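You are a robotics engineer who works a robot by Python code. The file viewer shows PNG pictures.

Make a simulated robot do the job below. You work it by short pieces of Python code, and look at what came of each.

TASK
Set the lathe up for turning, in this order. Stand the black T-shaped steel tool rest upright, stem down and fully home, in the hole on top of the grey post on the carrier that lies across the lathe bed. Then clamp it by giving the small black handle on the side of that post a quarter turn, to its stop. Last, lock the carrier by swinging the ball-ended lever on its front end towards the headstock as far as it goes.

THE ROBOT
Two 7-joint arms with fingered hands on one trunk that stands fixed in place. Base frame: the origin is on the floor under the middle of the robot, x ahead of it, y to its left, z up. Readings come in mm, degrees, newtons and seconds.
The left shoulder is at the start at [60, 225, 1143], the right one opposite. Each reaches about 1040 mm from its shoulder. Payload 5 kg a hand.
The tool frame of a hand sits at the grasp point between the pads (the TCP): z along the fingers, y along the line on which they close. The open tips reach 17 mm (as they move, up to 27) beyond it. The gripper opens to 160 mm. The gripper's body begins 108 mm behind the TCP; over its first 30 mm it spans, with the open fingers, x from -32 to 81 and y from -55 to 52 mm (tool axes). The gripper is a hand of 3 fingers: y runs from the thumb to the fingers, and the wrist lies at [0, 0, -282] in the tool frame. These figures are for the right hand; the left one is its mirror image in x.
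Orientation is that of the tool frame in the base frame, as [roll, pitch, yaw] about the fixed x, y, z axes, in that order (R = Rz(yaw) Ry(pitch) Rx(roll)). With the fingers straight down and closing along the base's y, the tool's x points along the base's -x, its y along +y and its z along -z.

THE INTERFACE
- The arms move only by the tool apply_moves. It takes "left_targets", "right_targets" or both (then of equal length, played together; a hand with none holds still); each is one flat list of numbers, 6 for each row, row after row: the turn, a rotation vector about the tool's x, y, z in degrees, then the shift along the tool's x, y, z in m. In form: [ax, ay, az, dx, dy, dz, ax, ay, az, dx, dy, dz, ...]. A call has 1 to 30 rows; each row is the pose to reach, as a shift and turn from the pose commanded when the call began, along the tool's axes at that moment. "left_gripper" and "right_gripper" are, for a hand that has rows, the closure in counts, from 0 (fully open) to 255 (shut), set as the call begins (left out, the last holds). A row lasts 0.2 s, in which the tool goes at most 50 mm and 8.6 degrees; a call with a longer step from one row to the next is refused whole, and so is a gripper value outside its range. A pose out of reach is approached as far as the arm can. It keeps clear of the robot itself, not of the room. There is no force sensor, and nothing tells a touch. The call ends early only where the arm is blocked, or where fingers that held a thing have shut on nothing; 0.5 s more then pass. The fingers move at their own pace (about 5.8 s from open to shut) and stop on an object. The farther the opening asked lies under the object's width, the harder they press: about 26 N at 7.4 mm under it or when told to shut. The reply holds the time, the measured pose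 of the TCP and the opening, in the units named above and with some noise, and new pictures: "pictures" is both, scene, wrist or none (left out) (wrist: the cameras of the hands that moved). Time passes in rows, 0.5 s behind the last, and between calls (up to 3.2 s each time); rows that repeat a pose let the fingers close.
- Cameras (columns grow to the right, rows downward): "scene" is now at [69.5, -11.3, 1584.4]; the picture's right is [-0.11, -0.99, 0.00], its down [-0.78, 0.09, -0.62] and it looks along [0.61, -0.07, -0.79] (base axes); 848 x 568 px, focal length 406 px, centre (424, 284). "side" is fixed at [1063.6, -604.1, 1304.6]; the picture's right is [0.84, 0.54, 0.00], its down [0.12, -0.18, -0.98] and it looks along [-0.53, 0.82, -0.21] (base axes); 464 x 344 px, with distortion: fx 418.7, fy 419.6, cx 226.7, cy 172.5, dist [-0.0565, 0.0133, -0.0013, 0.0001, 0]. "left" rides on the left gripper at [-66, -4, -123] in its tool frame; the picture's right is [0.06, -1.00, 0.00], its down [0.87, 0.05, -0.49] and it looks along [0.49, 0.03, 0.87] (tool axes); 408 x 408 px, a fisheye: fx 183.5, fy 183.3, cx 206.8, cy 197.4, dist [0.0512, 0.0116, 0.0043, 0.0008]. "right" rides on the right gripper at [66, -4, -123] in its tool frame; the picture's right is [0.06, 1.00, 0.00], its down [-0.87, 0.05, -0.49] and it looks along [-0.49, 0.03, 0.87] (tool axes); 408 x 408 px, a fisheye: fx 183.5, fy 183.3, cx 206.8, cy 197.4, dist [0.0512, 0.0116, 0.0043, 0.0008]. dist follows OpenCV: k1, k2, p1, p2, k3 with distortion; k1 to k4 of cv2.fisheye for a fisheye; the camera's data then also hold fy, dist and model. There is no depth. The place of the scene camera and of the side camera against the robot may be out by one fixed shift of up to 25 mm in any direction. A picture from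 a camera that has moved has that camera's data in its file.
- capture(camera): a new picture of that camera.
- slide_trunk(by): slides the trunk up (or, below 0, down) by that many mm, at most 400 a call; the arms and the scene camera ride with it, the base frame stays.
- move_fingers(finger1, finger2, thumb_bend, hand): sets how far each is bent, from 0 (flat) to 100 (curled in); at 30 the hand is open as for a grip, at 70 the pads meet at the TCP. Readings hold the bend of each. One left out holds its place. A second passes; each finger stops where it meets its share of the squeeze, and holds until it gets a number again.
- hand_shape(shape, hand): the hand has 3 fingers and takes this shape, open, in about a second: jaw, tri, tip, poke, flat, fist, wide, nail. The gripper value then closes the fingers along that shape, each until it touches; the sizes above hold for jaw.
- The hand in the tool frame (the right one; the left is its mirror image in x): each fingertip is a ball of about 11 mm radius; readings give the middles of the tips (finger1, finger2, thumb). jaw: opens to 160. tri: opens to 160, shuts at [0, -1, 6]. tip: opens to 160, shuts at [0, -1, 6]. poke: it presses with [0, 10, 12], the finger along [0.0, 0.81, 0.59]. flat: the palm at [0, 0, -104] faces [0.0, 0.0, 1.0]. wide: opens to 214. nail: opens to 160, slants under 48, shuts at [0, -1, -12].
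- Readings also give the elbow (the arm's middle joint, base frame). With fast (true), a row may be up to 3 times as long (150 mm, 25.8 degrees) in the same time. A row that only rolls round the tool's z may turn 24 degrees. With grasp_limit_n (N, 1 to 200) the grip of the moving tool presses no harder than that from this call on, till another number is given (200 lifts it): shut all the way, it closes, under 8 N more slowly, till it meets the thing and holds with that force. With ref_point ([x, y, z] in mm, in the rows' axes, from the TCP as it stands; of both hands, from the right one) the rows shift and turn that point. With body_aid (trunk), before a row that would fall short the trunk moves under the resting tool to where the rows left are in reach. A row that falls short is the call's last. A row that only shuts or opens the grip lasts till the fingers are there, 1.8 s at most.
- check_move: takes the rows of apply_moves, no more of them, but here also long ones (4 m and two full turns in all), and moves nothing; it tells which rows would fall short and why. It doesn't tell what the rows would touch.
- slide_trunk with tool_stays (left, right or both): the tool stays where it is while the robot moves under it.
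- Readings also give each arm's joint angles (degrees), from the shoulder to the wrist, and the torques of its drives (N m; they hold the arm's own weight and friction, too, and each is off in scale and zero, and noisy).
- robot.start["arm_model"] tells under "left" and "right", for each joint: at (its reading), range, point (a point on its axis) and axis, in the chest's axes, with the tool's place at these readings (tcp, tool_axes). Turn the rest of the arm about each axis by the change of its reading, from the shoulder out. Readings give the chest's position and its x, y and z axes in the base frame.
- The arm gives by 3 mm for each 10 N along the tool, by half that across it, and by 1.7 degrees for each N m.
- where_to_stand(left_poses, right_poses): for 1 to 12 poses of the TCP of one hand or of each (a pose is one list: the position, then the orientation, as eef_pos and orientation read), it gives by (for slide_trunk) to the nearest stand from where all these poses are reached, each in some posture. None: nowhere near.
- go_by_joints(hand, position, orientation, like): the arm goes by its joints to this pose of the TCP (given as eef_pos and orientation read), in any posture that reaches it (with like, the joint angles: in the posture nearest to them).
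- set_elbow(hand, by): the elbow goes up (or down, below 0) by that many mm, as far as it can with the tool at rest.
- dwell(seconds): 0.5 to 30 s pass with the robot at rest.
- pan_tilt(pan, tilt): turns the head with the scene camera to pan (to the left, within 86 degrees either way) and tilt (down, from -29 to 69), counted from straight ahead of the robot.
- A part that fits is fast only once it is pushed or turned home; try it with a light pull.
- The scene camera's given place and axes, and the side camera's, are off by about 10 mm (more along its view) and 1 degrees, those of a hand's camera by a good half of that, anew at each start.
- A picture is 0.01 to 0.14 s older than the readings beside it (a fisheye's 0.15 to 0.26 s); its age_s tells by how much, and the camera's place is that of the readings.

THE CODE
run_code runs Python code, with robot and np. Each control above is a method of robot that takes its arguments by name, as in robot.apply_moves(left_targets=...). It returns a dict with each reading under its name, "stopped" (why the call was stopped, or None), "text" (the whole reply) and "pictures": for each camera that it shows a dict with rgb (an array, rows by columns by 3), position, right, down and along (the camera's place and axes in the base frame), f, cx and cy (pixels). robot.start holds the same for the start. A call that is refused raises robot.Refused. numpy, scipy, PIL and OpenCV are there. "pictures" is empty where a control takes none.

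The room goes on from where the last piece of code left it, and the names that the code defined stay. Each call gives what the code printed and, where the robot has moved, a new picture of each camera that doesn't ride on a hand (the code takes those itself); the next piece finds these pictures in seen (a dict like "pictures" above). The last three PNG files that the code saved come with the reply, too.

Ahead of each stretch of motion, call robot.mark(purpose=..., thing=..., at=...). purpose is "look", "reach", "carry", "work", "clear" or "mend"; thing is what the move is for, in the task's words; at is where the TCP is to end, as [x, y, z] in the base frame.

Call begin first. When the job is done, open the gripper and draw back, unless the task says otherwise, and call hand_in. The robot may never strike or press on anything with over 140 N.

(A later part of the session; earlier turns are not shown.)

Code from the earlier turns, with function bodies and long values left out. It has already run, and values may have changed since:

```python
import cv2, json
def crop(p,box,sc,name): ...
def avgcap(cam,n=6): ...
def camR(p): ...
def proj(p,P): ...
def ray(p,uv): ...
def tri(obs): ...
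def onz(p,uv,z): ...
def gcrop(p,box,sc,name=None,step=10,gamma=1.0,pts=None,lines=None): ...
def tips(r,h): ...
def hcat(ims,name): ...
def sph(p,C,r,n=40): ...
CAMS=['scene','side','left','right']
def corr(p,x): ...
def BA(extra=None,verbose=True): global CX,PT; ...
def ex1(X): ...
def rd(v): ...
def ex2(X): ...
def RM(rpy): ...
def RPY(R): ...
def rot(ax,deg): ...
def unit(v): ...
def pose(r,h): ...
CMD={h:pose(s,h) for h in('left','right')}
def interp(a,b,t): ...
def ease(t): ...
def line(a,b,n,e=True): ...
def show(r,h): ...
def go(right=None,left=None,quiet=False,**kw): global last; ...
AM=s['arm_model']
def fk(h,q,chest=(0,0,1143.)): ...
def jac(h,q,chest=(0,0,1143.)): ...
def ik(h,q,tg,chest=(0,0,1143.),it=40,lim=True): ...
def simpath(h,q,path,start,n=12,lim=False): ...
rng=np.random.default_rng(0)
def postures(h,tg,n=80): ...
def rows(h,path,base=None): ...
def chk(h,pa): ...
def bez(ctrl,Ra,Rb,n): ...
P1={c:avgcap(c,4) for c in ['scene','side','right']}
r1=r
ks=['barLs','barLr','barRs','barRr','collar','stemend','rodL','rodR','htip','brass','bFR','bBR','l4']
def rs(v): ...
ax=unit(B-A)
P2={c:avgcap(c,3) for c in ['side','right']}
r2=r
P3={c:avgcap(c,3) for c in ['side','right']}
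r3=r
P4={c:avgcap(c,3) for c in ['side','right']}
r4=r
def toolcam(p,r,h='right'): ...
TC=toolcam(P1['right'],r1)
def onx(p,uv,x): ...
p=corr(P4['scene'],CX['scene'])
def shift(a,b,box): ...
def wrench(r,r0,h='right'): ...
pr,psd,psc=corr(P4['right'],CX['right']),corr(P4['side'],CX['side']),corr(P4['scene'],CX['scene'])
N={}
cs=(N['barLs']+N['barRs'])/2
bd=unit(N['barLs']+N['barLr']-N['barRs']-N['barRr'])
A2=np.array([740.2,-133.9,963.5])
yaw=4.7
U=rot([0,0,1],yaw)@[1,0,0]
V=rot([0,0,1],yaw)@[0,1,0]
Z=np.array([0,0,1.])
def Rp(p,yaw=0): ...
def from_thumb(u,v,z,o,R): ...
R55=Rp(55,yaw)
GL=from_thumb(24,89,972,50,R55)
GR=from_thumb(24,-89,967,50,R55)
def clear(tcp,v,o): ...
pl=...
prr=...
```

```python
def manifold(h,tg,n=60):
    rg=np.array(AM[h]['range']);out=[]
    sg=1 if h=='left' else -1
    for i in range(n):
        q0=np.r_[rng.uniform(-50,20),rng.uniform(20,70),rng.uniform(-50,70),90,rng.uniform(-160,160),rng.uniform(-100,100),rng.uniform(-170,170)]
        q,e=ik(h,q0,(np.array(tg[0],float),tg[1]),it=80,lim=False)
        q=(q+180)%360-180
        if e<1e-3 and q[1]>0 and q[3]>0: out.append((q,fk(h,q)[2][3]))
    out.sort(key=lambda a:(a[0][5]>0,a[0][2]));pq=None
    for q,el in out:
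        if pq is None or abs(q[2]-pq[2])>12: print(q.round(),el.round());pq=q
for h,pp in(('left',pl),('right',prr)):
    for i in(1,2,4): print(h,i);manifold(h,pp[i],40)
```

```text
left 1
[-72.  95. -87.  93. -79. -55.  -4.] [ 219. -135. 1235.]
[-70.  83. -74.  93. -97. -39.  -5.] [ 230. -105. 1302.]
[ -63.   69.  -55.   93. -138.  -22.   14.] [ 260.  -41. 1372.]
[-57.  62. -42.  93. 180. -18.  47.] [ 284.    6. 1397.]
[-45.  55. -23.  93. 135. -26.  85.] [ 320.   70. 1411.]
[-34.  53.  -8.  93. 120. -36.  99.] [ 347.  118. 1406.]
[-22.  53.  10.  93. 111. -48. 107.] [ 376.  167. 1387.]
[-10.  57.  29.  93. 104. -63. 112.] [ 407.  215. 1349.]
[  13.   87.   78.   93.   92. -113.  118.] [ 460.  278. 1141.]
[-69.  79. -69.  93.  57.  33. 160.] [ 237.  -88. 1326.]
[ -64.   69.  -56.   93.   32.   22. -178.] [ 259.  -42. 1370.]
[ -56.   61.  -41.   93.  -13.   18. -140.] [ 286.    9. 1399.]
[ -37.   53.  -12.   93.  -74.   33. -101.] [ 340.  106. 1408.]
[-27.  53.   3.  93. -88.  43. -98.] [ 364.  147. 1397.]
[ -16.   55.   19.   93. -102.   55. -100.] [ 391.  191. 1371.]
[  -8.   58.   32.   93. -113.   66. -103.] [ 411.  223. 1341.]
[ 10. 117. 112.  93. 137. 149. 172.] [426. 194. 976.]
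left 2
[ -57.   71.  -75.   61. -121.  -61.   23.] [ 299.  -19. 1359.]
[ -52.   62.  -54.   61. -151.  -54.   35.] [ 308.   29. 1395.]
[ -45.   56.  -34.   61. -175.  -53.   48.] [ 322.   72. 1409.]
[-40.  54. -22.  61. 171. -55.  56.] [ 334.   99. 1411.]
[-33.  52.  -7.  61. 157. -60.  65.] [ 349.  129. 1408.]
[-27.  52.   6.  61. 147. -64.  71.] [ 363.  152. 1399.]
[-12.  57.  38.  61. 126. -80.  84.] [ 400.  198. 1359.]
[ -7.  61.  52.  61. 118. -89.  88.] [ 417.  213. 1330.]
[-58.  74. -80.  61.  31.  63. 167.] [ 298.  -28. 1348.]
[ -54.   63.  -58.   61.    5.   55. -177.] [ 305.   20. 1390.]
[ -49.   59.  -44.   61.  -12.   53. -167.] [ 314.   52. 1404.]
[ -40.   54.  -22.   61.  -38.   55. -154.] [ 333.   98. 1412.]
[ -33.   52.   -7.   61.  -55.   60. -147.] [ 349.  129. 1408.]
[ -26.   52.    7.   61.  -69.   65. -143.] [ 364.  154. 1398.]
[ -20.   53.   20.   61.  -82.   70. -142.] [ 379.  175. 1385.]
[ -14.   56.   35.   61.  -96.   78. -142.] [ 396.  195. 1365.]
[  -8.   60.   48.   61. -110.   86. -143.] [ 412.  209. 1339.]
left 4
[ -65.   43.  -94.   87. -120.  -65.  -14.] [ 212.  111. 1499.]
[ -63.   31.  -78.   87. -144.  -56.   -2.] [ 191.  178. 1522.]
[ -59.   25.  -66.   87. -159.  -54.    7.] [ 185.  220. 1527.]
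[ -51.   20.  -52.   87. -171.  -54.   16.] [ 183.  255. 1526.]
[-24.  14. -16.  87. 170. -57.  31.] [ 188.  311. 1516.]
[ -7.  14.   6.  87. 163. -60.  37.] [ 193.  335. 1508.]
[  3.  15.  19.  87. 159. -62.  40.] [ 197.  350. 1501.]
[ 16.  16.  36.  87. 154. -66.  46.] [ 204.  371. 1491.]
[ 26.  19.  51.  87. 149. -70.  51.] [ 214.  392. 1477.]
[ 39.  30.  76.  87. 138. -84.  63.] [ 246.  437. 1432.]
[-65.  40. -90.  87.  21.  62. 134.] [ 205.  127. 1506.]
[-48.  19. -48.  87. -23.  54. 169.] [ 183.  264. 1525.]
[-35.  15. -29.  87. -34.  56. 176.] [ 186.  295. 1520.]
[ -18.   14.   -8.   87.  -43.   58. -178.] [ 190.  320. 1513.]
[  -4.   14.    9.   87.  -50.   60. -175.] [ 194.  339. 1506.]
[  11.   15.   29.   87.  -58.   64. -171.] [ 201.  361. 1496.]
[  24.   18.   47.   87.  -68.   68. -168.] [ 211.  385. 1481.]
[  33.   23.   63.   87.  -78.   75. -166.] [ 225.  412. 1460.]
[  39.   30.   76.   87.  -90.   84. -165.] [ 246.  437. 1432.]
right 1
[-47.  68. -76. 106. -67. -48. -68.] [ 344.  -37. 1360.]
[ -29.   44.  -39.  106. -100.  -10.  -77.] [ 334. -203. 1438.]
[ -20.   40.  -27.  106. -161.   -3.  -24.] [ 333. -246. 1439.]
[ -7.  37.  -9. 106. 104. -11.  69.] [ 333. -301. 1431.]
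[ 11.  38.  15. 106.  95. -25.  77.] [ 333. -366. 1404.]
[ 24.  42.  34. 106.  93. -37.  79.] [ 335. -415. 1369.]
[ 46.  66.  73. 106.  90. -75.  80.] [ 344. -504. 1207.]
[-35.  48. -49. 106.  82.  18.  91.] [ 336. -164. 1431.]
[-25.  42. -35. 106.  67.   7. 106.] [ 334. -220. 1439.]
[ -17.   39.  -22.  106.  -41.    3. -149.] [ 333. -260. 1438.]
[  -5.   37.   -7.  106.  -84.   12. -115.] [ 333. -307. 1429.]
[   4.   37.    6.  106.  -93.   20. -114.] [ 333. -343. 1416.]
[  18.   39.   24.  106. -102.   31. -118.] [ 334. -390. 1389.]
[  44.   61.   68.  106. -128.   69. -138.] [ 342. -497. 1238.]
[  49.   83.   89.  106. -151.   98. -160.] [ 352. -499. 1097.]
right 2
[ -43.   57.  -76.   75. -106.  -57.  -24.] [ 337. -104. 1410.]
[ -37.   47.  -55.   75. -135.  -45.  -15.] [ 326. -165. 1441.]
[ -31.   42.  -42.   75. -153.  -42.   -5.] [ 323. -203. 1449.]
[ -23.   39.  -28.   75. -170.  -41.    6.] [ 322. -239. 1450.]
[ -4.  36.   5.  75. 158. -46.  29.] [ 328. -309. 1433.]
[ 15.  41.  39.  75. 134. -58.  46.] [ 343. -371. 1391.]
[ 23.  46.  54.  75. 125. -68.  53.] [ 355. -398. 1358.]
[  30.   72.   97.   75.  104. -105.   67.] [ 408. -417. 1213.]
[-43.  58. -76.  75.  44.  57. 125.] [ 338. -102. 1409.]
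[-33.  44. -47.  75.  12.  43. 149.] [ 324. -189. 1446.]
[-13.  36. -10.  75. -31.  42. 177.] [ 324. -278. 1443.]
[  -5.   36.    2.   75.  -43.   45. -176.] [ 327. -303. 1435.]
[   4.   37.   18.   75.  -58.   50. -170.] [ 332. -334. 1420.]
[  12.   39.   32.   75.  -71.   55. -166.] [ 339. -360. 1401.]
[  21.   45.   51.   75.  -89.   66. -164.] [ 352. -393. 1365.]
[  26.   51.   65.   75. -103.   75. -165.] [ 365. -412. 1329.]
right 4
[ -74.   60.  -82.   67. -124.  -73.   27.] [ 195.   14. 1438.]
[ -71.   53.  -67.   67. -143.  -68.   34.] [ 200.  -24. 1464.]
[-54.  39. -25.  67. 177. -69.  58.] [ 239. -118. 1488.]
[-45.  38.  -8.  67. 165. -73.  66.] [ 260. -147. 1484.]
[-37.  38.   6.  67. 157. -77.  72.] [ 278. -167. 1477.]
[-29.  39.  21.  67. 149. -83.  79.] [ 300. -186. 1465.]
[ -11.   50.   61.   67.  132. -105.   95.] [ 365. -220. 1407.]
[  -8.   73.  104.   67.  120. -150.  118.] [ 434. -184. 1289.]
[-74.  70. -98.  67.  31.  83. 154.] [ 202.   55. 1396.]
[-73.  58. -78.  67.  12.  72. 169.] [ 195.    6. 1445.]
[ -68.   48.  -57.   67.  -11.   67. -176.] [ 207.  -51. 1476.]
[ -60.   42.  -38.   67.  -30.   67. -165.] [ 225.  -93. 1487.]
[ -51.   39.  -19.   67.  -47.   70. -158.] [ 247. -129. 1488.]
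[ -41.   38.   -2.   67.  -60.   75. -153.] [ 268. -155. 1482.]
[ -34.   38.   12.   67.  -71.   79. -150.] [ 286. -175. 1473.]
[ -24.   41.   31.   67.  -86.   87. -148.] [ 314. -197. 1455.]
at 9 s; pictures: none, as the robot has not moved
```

```python
yaw=5.5;U=rot([0,0,1],yaw)@[1,0,0];V=rot([0,0,1],yaw)@[0,1,0];A2=np.array([741.0,-134.3,963.5])
ax2=unit(U*np.cos(np.radians(6.6))+Z*np.sin(np.radians(6.6)));bd2=rot(ax2,3.7)@V;up2=np.cross(ax2,bd2)
def Rq(p,yaw=0): return Rp(p,yaw)@rot([0,0,1],180)
def handcaps(h,o):
    f=lambda xs:np.interp(o,[0,22,56,160],xs)
    C=[]
    for x in(15,-15):
        tip=[x,10+o/2,6];dip=[x,f([30,38,53,78]),f([-16,-16,-19,-27])];pip=[x,f([45,49,58,65]),f([-53,-54,-60,-63])];mcp=[x,40,-112]
        C+=[(tip,dip,10),(dip,dip,13),(dip,pip,12),(pip,pip,16),(pip,mcp,14)]
    tip=[0,-12-o/2,5];dip=[0,f([-26,-33,-47,-84]),f([-20,-20,-20,-24])];pip=[0,f([-52,-57,-66,-68]),f([-51,-53,-57,-58])];mcp=[0,-40,-112]
    C+=[(tip,dip,12),(dip,dip,15),(dip,pip,13),(pip,pip,19),(pip,mcp,15)]
    sx=1 if h=='right' else -1
    C+=[([0,-25,-138],[0,25,-138],36),([0,0,-170],[0,0,-282],48),([66*sx,-4,-128],[66*sx,-4,-128],22)]
    P=[];Rr=[]
    for a,b,rr in C:
        a,b=np.array(a,float),np.array(b,float);n=max(1,int(np.linalg.norm(b-a)/4)+1)
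        for t in np.linspace(0,1,n):P.append(a+(b-a)*t);Rr.append(rr)
    return np.array(P),np.array(Rr)
def sd_box(P,c,R,hs):
    q=np.abs((P-c)@R)-hs;return np.linalg.norm(np.maximum(q,0),axis=1)+np.minimum(q.max(1),0)
def sd_cyl(P,a,b,r):
    a,b=np.array(a,float),np.array(b,float);L=np.linalg.norm(b-a);d=(b-a)/L;t=(P-a)@d
    q=np.c_[np.linalg.norm(P-a-np.outer(t,d),axis=1)-r,np.abs(t-L/2)-L/2];return np.linalg.norm(np.maximum(q,0),axis=1)+np.minimum(q.max(1),0)
OBS=dict(bar=lambda P:sd_box(P,A2-4*ax2,np.c_[ax2,bd2,up2],np.array([11,114,7.3])),rod=lambda P:sd_cyl(P,A2-18.3*ax2-114*bd2,A2-18.3*ax2+114*bd2,3.3),
 stem=lambda P:sd_cyl(P,A2,A2+172*ax2,12.7),collar=lambda P:sd_cyl(P,A2+65*ax2,A2+75*ax2,20),disc=lambda P:sd_cyl(P,[863.4,-120.2,870],[863.4,-120.2,951],131.5),
 post=lambda P:sd_box(P,np.array([699.3,162,1012]),np.eye(3),np.array([26,26,76.3])),carrier=lambda P:sd_box(P,np.array([892,162,905]),np.eye(3),np.array([226,43,31])),
 handle=lambda P:sd_cyl(P,[705,114,1070],PT['htip'],6),lever=lambda P:sd_cyl(P,[640,162,905],[550,73,988],17),head=lambda P:sd_box(P,np.array([940,480,1050]),np.eye(3),np.array([200,200,200])))
def clearance(h,path,o,obs=None):
    os_=np.broadcast_to(o,len(path)) if np.ndim(o)==0 else o
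    out={}
    for i,((p,R),oo) in enumerate(zip(path,os_)):
        P,rr=handcaps(h,oo);W=P@R.T+p
        for k,f in (obs or OBS).items():
            d=(f(W)-rr).min()
            if k not in out or d<out[k][0]: out[k]=(round(float(d),1),i)
    print(h,{k:v for k,v in out.items() if v[0]<80})
def wall(h,u,v,z,o,R):
    c=A2+u*U+v*V;c[2]=z
    return (c-R@([0,-(12+o/2),5] if h=='right' else [0,10+o/2,6]),R)
RR=Rp(55,yaw);RL=Rq(45,yaw);O=44
gl=wall('left',22,89,969,O,RL);gr=wall('right',24,-89,967,O,RR)
preL=(gl[0]-Rp(52,yaw)[:,2]*50,RL);preR=(gr[0]-Rp(66,yaw)[:,2]*50,RR)
clearance('left',line(preL,gl,10),O);clearance('right',line(preR,gr,10),O)
n=24
pL=bez([CMD['left'][0],[560,120,1290],preL[0]+[-70,0,100],preL[0]],CMD['left'][1],RL,n)
pR=bez([CMD['right'][0],[760,-170,1050],preR[0]+[-12,0,35],preR[0]],CMD['right'][1],RR,19);pR+=[pR[-1]]*(n-19)
tt=np.arange(1,n+1)*.2
clearance('left',pL,np.maximum(O,160-27.6*tt));clearance('right',pR,np.minimum(O,27.6*tt))
print(preL[0],preR[0])
simpath('left',r4['left_joint angles'],pL[5::6],CMD['left'],4);simpath('right',r4['right_joint angles'],pR[5::6],CMD['right'],4)
print(robot.check_move(left_targets=rows('left',pL+[gl]),right_targets=rows('right',pR+[gr]))['text'])
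```

```text
left {'bar': (-2.6, 5), 'rod': (17.0, 3), 'stem': (51.4, 9), 'collar': (58.8, 9), 'disc': (8.0, 9)}
right {'bar': (4.2, 7), 'rod': (8.5, 5), 'stem': (63.7, 5), 'collar': (68.1, 9), 'disc': (4.3, 9)}
left {'bar': (21.5, 23), 'rod': (22.3, 23), 'stem': (64.3, 23), 'disc': (50.4, 23)}
right {'bar': (26.0, 23), 'rod': (23.3, 23), 'stem': (22.7, 0), 'collar': (18.0, 0), 'disc': (49.0, 0)}
[696.98073652 -49.12693956 990.01576137] [ 722.59894806 -225.4834532   997.27143427]
[ 501.  203. 1308.] [-29.   9.  -5.  85. -60. 111.  66.] 0.0 elbow [ 150.  314. 1526.] wrist [ 473.  179. 1588.]
[ 589.   55. 1184.] [-35.  25.   1.  95. -64.  79.  79.] 0.0 elbow [ 226.  233. 1511.] wrist [ 487.    2. 1441.]
[ 664.  -37. 1043.] [-38.  42.  -2. 101. -86.  52.  95.] 0.0 elbow [ 295.  144. 1461.] wrist [ 491.  -76. 1262.]
[697. -49. 990.] [ -39.   49.   -7.  104. -104.   42.  106.] 0.0 elbow [ 318.  117. 1434.] wrist [ 499.  -68. 1189.]
[ 760. -160. 1032.] [  -5.   47.   12.   71.  -59.   72. -106.] 0.0 elbow [ 376. -276. 1389.] wrist [ 696. -145. 1306.]
[ 726. -212. 1024.] [   3.   33.   14.   98.  -70.   43. -121.] 0.0 elbow [ 313. -336. 1437.] wrist [ 598. -199. 1274.]
[ 722. -225.  998.] [   8.   31.   12.  108.  -82.   24. -128.] 0.0 elbow [ 300. -359. 1438.] wrist [ 562. -240. 1229.]
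[ 723. -225.  997.] [   8.   31.   12.  108.  -83.   24. -128.] 0.0 elbow [ 300. -359. 1438.] wrist [ 562. -241. 1228.]
every row is in reach
left fingertips at the last pose, as now bent (base frame): [[798.0, -54.0, 1009.0], [795.0, -25.0, 1009.0], [667.0, -52.0, 881.0]]
right fingertips at the last pose, as now bent (base frame): [[741.0, -238.0, 941.0], [738.0, -208.0, 941.0], [756.0, -222.0, 953.0]]
at 9 s; pictures: scene, side
```

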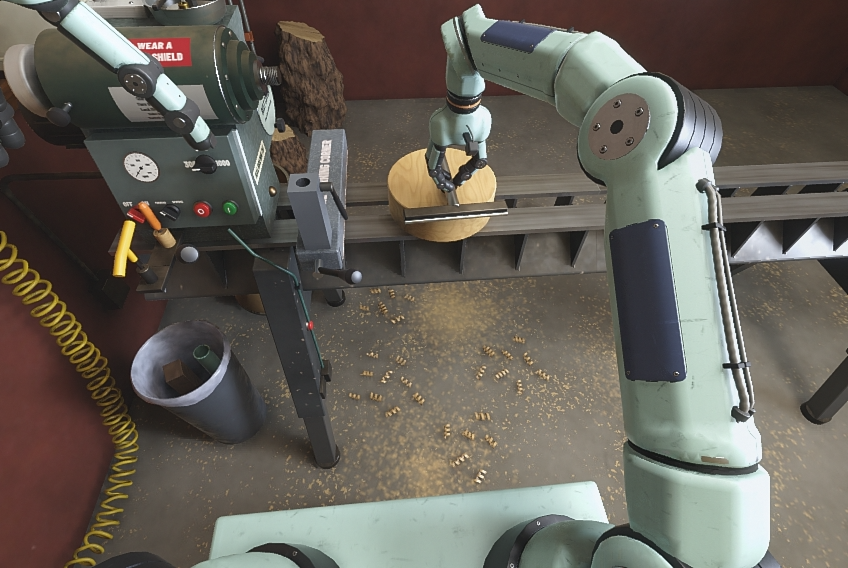

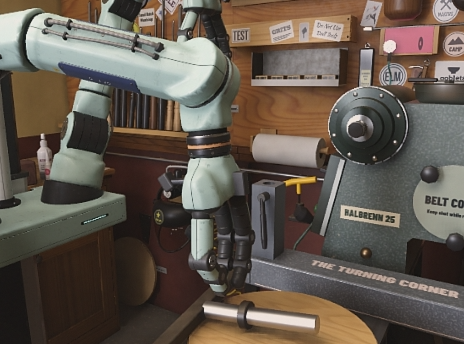

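```python
gl=wall('left',23,89,969,O,RL)
preL=(gl[0]-Rp(66,yaw)[:,2]*50,RL)
clearance('left',line(preL,gl,10),O)
pL=bez([CMD['left'][0],[560,120,1290],preL[0]+[-55,0,105],preL[0]],CMD['left'][1],RL,n)
robot.mark(purpose='mend',thing='black T-shaped steel tool rest',at=[float(x) for x in gr[0].round()])
cnt=lambda o:int(round(255*(1-o/160)))
r=go(right=pR,left=pL,right_gripper=cnt(O),left_gripper=cnt(O));r5=r
P5={c:avgcap(c,3) for c in CAMS}
def cc(P,c): return corr(P[c],CX[c])
def restlines(A_,a,b):
    u=np.cross(a,b);L=[]
    for k in(-7.3,7.3): 
        cs=[A_+a*s_+b*v+u*k for s_,v in[(-15,-113.5),(-15,113.5),(6.8,113.5),(6.8,-113.5),(-15,-113.5)]]
        L.append(np.vstack([np.linspace(cs[i],cs[i+1],12) for i in range(4)]))
    t=np.linspace(0,2*np.pi,30)
    for s_,rr in[(65,20),(75,20),(172,12.7)]: L.append(A_+a*s_+rr*(np.outer(np.cos(t),b)+np.outer(np.sin(t),u)))
    return L
RLn=restlines(A2,ax2,bd2)
def tl(p,r,hs=('left','right')): return [sph(p,t,rr) for h in hs for t,rr in zip(tips(r,h),(10,10,12))]
hcat([gcrop(cc(P5,c),(0,0,408,408),2.2,step=40,gamma=.8,lines=RLn+tl(cc(P5,c),r)) for c in('left','right')],'a.png')
p=cc(P5,'side');gcrop(p,(60,180,340,344),5,'b.png',gamma=.7,lines=RLn+tl(p,r))
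```

```text
left {'bar': (2.5, 5), 'rod': (7.7, 2), 'stem': (51.4, 9), 'collar': (58.2, 9), 'disc': (8.0, 9)}
t 14.7 right stop None pos [ 723.5 -224.9  997.4] err [0.9 0.6 0.1] rot err [0.09 0.11 0.2 ] open 42.8
  q [7.3, 31.5, 11.6, 107.6, -81.7, 23.4, -128.7] tau [-9.46, -22.11, 4.48, -8.06, -0.26, -0.65, -0.27] tips [[15.5, 32.0, 5.8], [-15.1, 31.5, 7.5], [0.0, -34.5, 4.4]] chest [0.3, 0.1, 1142.1]
t 14.7 left stop None pos [709.1 -47.3 995.3] err [ 0.7  0.7 -1. ] rot err [-0.22  0.18  0.3 ] open 43.9
  q [-38.0, 48.9, -7.0, 101.3, -101.9, 41.2, 102.9] tau [-7.76, -23.17, 2.1, -8.29, -0.66, 0.29, -0.07] tips [[-15.6, 33.4, 7.1], [14.5, 33.8, 6.9], [0.1, -33.4, 5.4]] chest [0.3, 0.1, 1142.1]
at 15 s; pictures: scene, side, a.png, b.png
```

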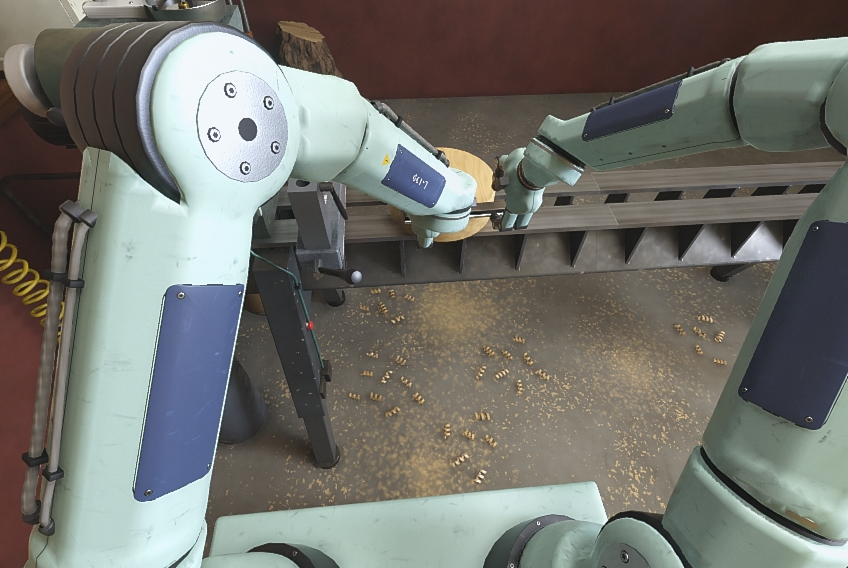

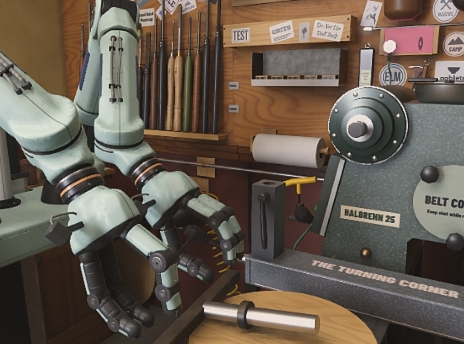

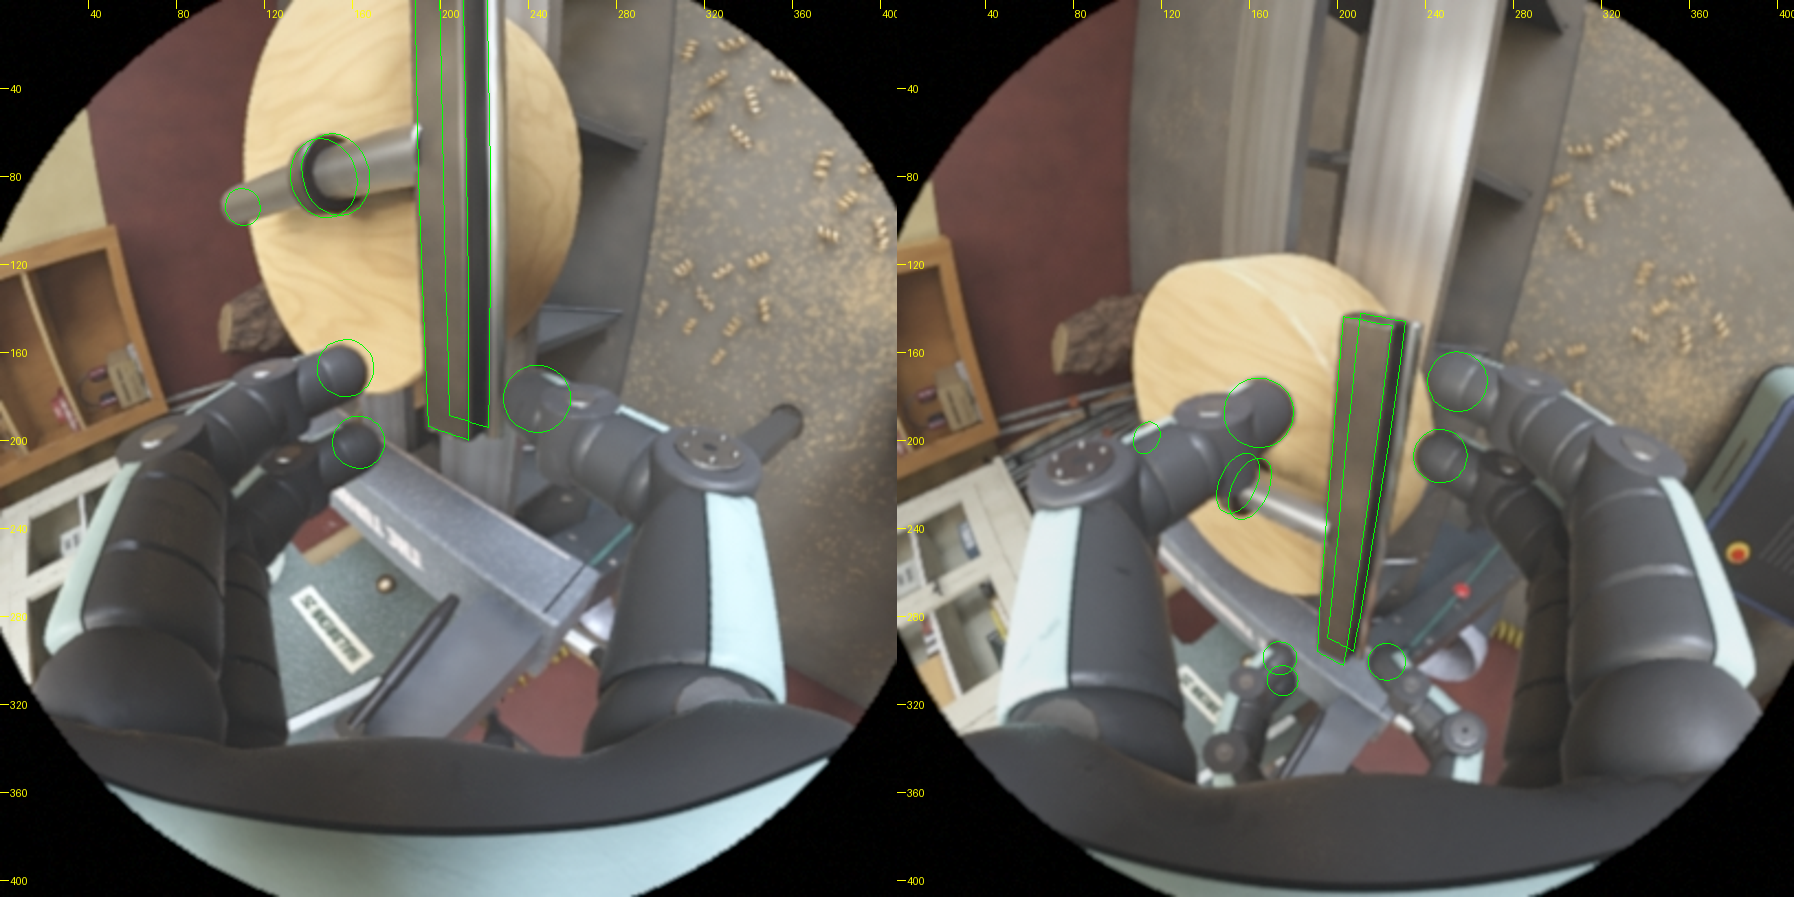

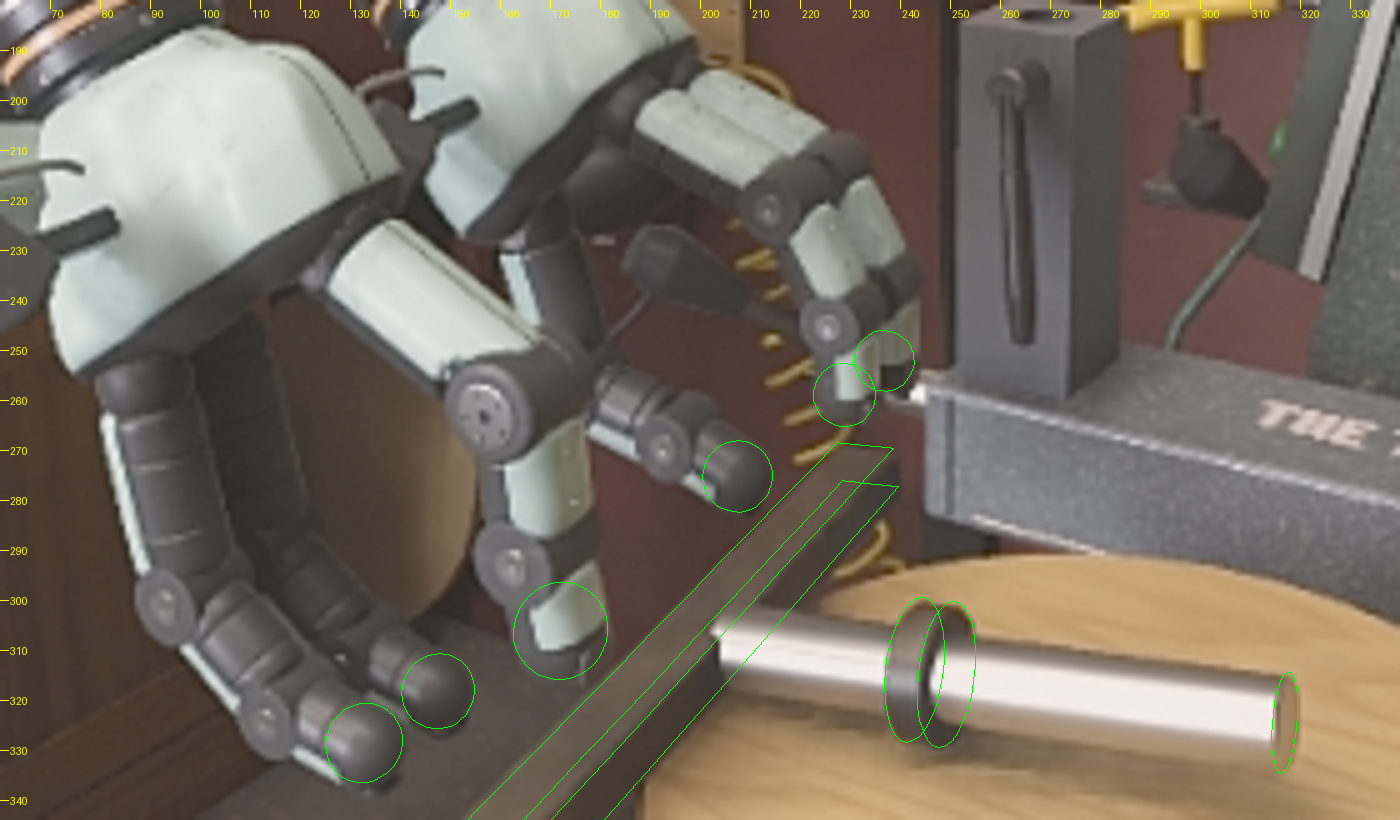

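```python
gr=wall('right',24,-89,968,O,RR);gl=wall('left',22.5,88,970,O,RL)
gl2=wall('left',4,88,969,O,RL);gr2=wall('right',8,-89,967.5,O,RR)
pL=bez([preL[0],(preL[0]+gl[0])/2+U*3+Z*1,gl[0]],RL,RL,6)+line(gl,gl2,4)
pR=line(preR,gr,6)+line(gr,gr2,4)
clearance('left',pL[:6],O);clearance('right',pR[:6],O)
r=go(right=pR,left=pL);r6=r
def view(r,P,lines=[],sbox=(100,180,380,344),sc=5):
    hcat([gcrop(cc(P,c),(0,0,408,408),2.2,step=40,gamma=.8,lines=lines) for c in('left','right')],'a.png')
    p=cc(P,'side');gcrop(p,sbox,sc,'b.png',gamma=.7,lines=lines)
P6={c:avgcap(c,3) for c in CAMS}
view(r,P6,restlines(A2-12*U,ax2,bd2))
```

```text
left {'bar': (3.7, 3), 'rod': (6.5, 1), 'stem': (50.4, 5), 'collar': (57.6, 5), 'disc': (9.0, 5)}
right {'bar': (4.6, 4), 'rod': (8.9, 3), 'stem': (63.6, 3), 'collar': (68.1, 5), 'disc': (5.3, 5)}
t 17.2 right stop None pos [ 729.  -223.9  951.2] err [ 2.1  1.2 -0.9] rot err [0.09 0.11 0.1 ] open 44.2
  q [6.0, 36.1, 7.7, 107.6, -94.5, 19.7, -114.1] tau [-9.34, -21.96, 4.42, -6.62, 0.01, -0.33, -0.31] tips [[15.5, 32.0, 5.8], [-15.1, 31.5, 7.5], [0.6, -35.9, 5.2]] chest [0.7, 0.1, 1142.4]
t 17.2 left stop None pos [712.7 -47.9 948.9] err [ 2.9  1.  -1.7] rot err [-0.22  0.18  0.4 ] open 45.3
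  q [-37.1, 53.7, -7.8, 101.5, -109.0, 40.3, 111.9] tau [-8.46, -23.02, 2.98, -6.7, -0.28, 0.22, -0.09] tips [[-14.8, 33.8, 6.5], [14.7, 33.6, 5.7], [0.1, -33.4, 5.4]] chest [0.7, 0.1, 1142.4]
at 17 s; pictures: scene, side, a.png, b.png
```

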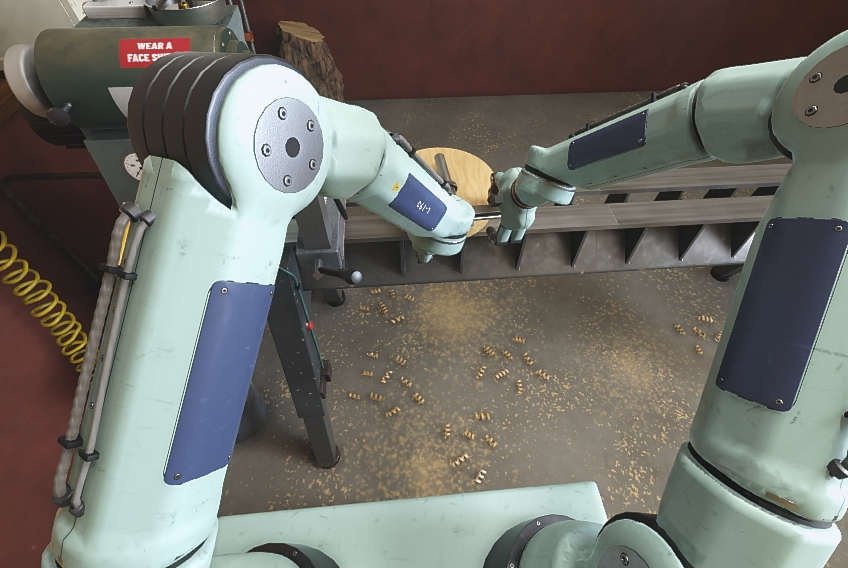

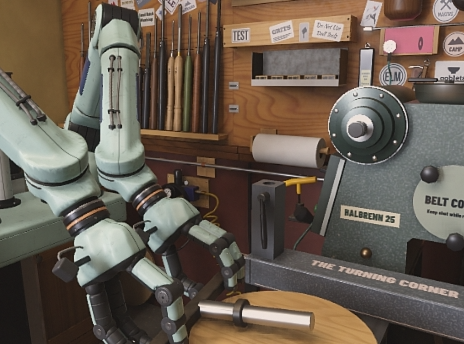

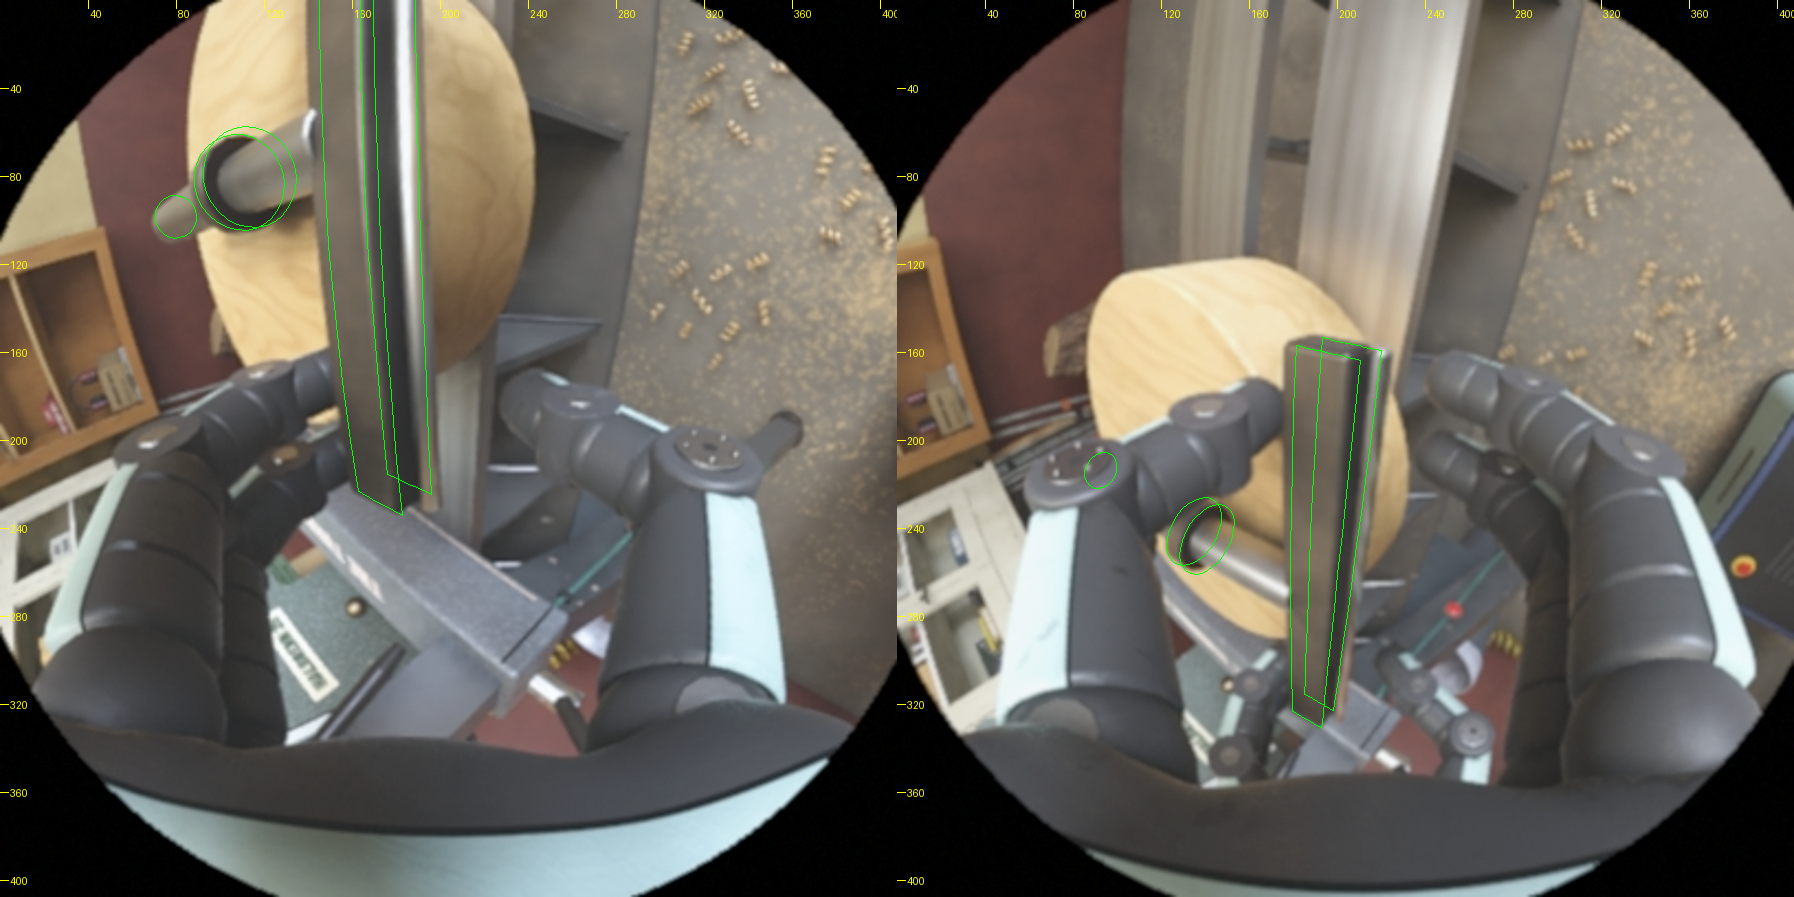

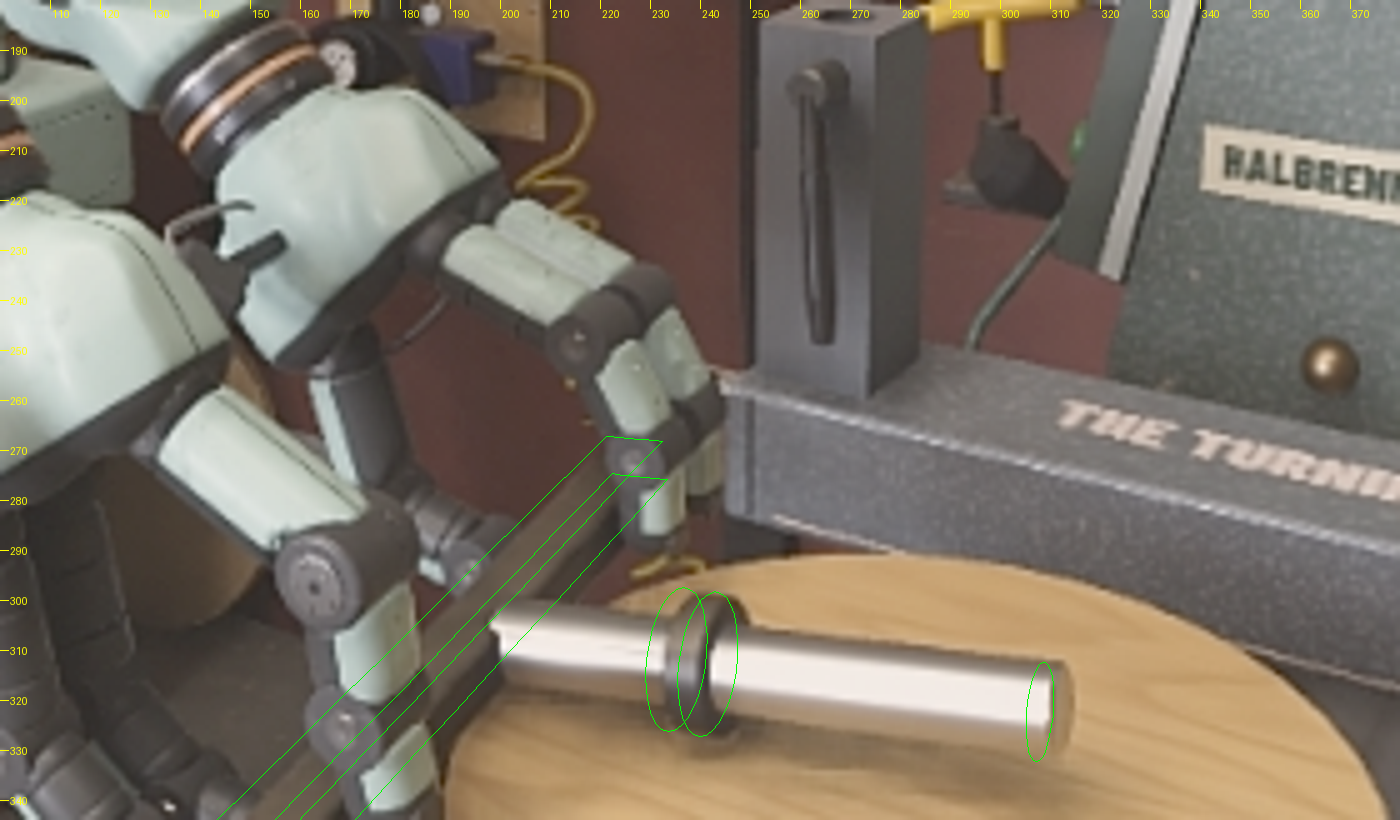

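```python
gl3=wall('left',-8.5,88,950,0,RL);gr3=wall('right',-6.5,-89,947,0,RR)
print(gl3[0]-gl2[0],gr3[0]-gr2[0])
mL=(gl2[0]-U*2+Z*1,RL);mR=(gr2[0]-U*2,RR)
pL=line(gl2,mL,3)+line(mL,gl3,6);pR=line(gr2,mR,3)+line(mR,gr3,6)
r=go(right=pR,left=pL,right_gripper=255,left_gripper=255);r7=r
P7={c:avgcap(c,3) for c in CAMS}
view(r,P7)
print(r['left_bend'],r['right_bend'])
```

```text
[ 3.04227836  0.29293809 -3.44365081] [ 3.5051334   0.33750596 -7.8813184 ]
t 21.2 right stop None pos [ 730.4 -223.5  942.1] err [-0.   1.2 -2.1] rot err [0.1  0.01 0.1 ] open 2.0
  q [5.9, 37.1, 7.2, 107.3, -97.3, 19.0, -111.1] tau [-10.1, -23.57, 4.92, -9.4, -0.5, -0.81, -0.26] tips [[15.3, -4.2, 2.3], [-15.2, -3.9, 2.5], [0.1, -14.1, 0.7]] chest [0.4, 0.0, 1142.4]
t 21.2 left stop None pos [712.2 -49.9 946.4] err [-0.6 -1.3 -0.8] rot err [-0.3  -0.03  0.2 ] open 1.6
  q [-37.0, 54.3, -7.8, 101.1, -109.6, 40.3, 112.4] tau [-8.08, -24.86, 1.45, -9.32, -0.75, 0.78, -0.08] tips [[-15.3, 15.0, 4.2], [14.6, 14.7, 3.7], [0.1, 7.3, -0.7]] chest [0.4, 0.0, 1142.4]
[69.0, 69.0, 70.0] [75.0, 75.0, 66.0]
at 21 s; pictures: scene, side, a.png, b.png
```

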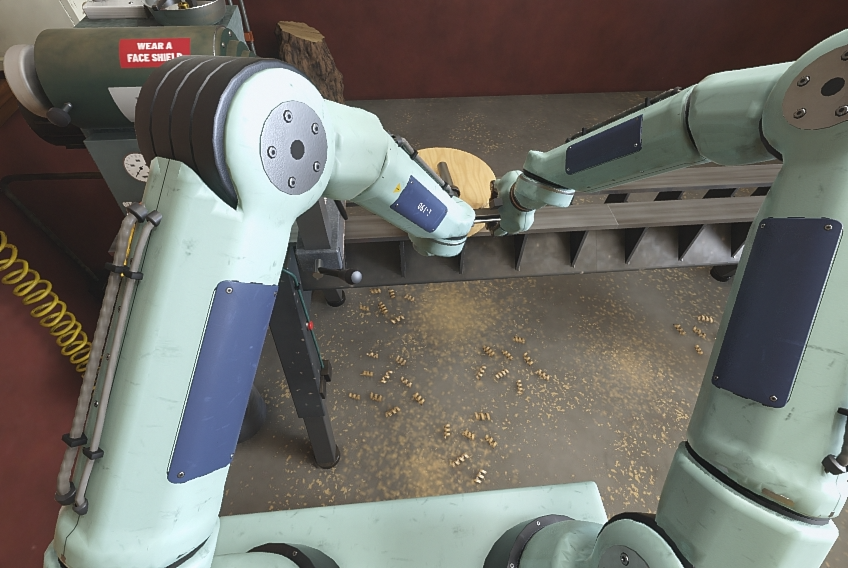

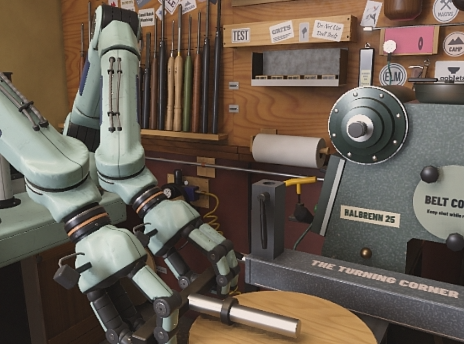

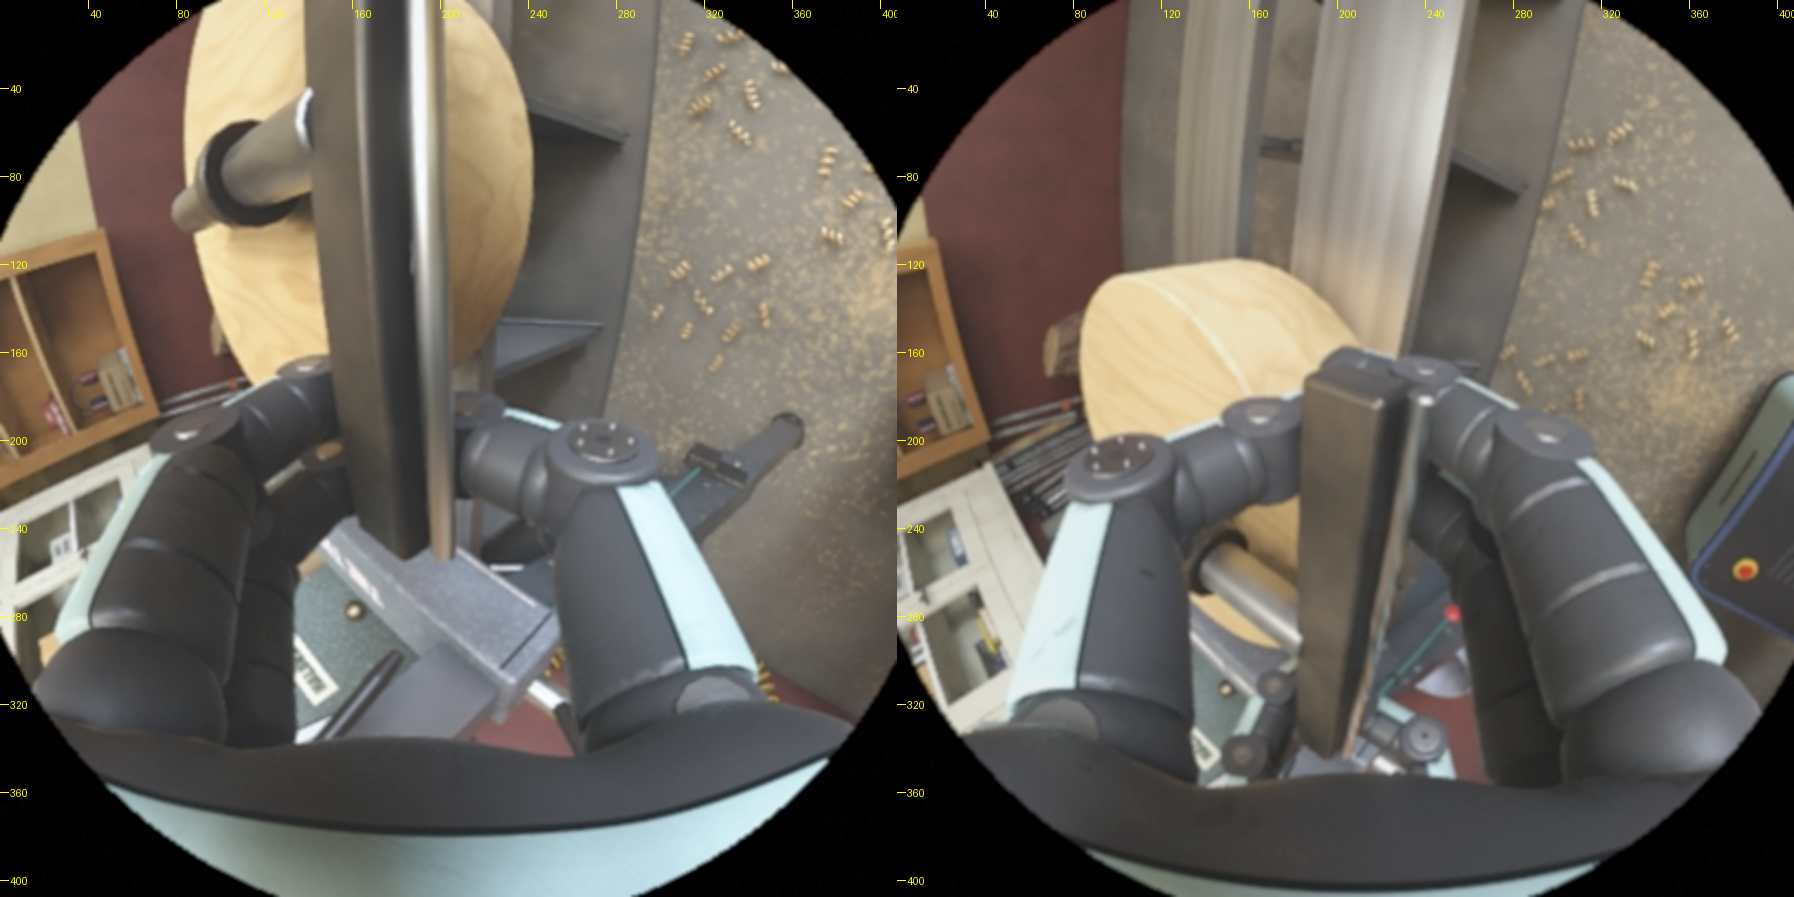

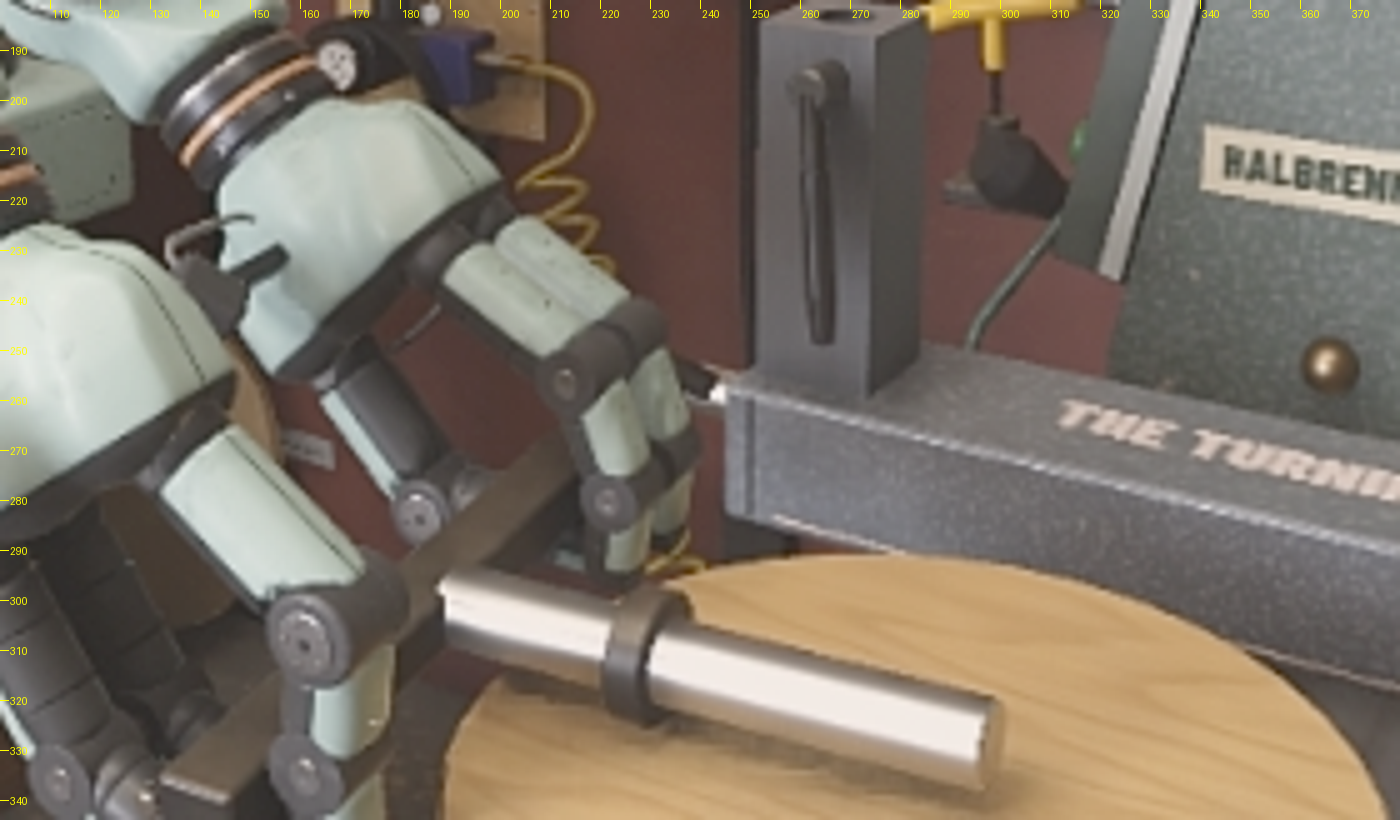

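```python
robot.mark(purpose='carry',thing='black T-shaped steel tool rest',at=[708.,73.,1145.])
L0,R0_=CMD['left'],CMD['right']
d=U*10+Z*55
r=go(left=line(L0,(L0[0]+d,L0[1]),8),right=line(R0_,(R0_[0]+d,R0_[1]),8));r8=r
P8={c:avgcap(c,3) for c in CAMS}
view(r,P8,sbox=(100,150,380,344))
print(r['left_bend'],r['right_bend'])
```

```text
t 24.0 right stop None pos [ 740.8 -222.1  997.4] err [ 0.4  1.7 -1.8] rot err [0.29 0.13 0.1 ] open 1.0
  q [8.2, 33.4, 13.4, 103.9, -79.0, 25.3, -133.2] tau [-10.79, -25.84, 6.28, -10.49, -0.53, -1.29, -0.31] tips [[15.0, -4.1, 4.4], [-15.2, -3.9, 2.5], [0.2, -12.7, 0.3]] chest [0.4, -0.1, 1143.4]
t 24.0 left stop None pos [ 723.1  -46.4 1000.9] err [ 0.3  1.2 -1.3] rot err [-0.23  0.28  0.1 ] open 1.9
  q [-36.9, 49.3, -6.5, 98.8, -99.6, 41.1, 99.2] tau [-9.21, -26.58, 2.4, -11.44, -1.22, 0.51, -0.07] tips [[-15.3, 12.3, 3.2], [15.3, 13.1, 2.9], [-0.2, 2.8, 1.2]] chest [0.4, -0.1, 1143.4]
[70.0, 70.0, 70.0] [75.0, 75.0, 67.0]
at 24 s; pictures: scene, side, a.png, b.png
```

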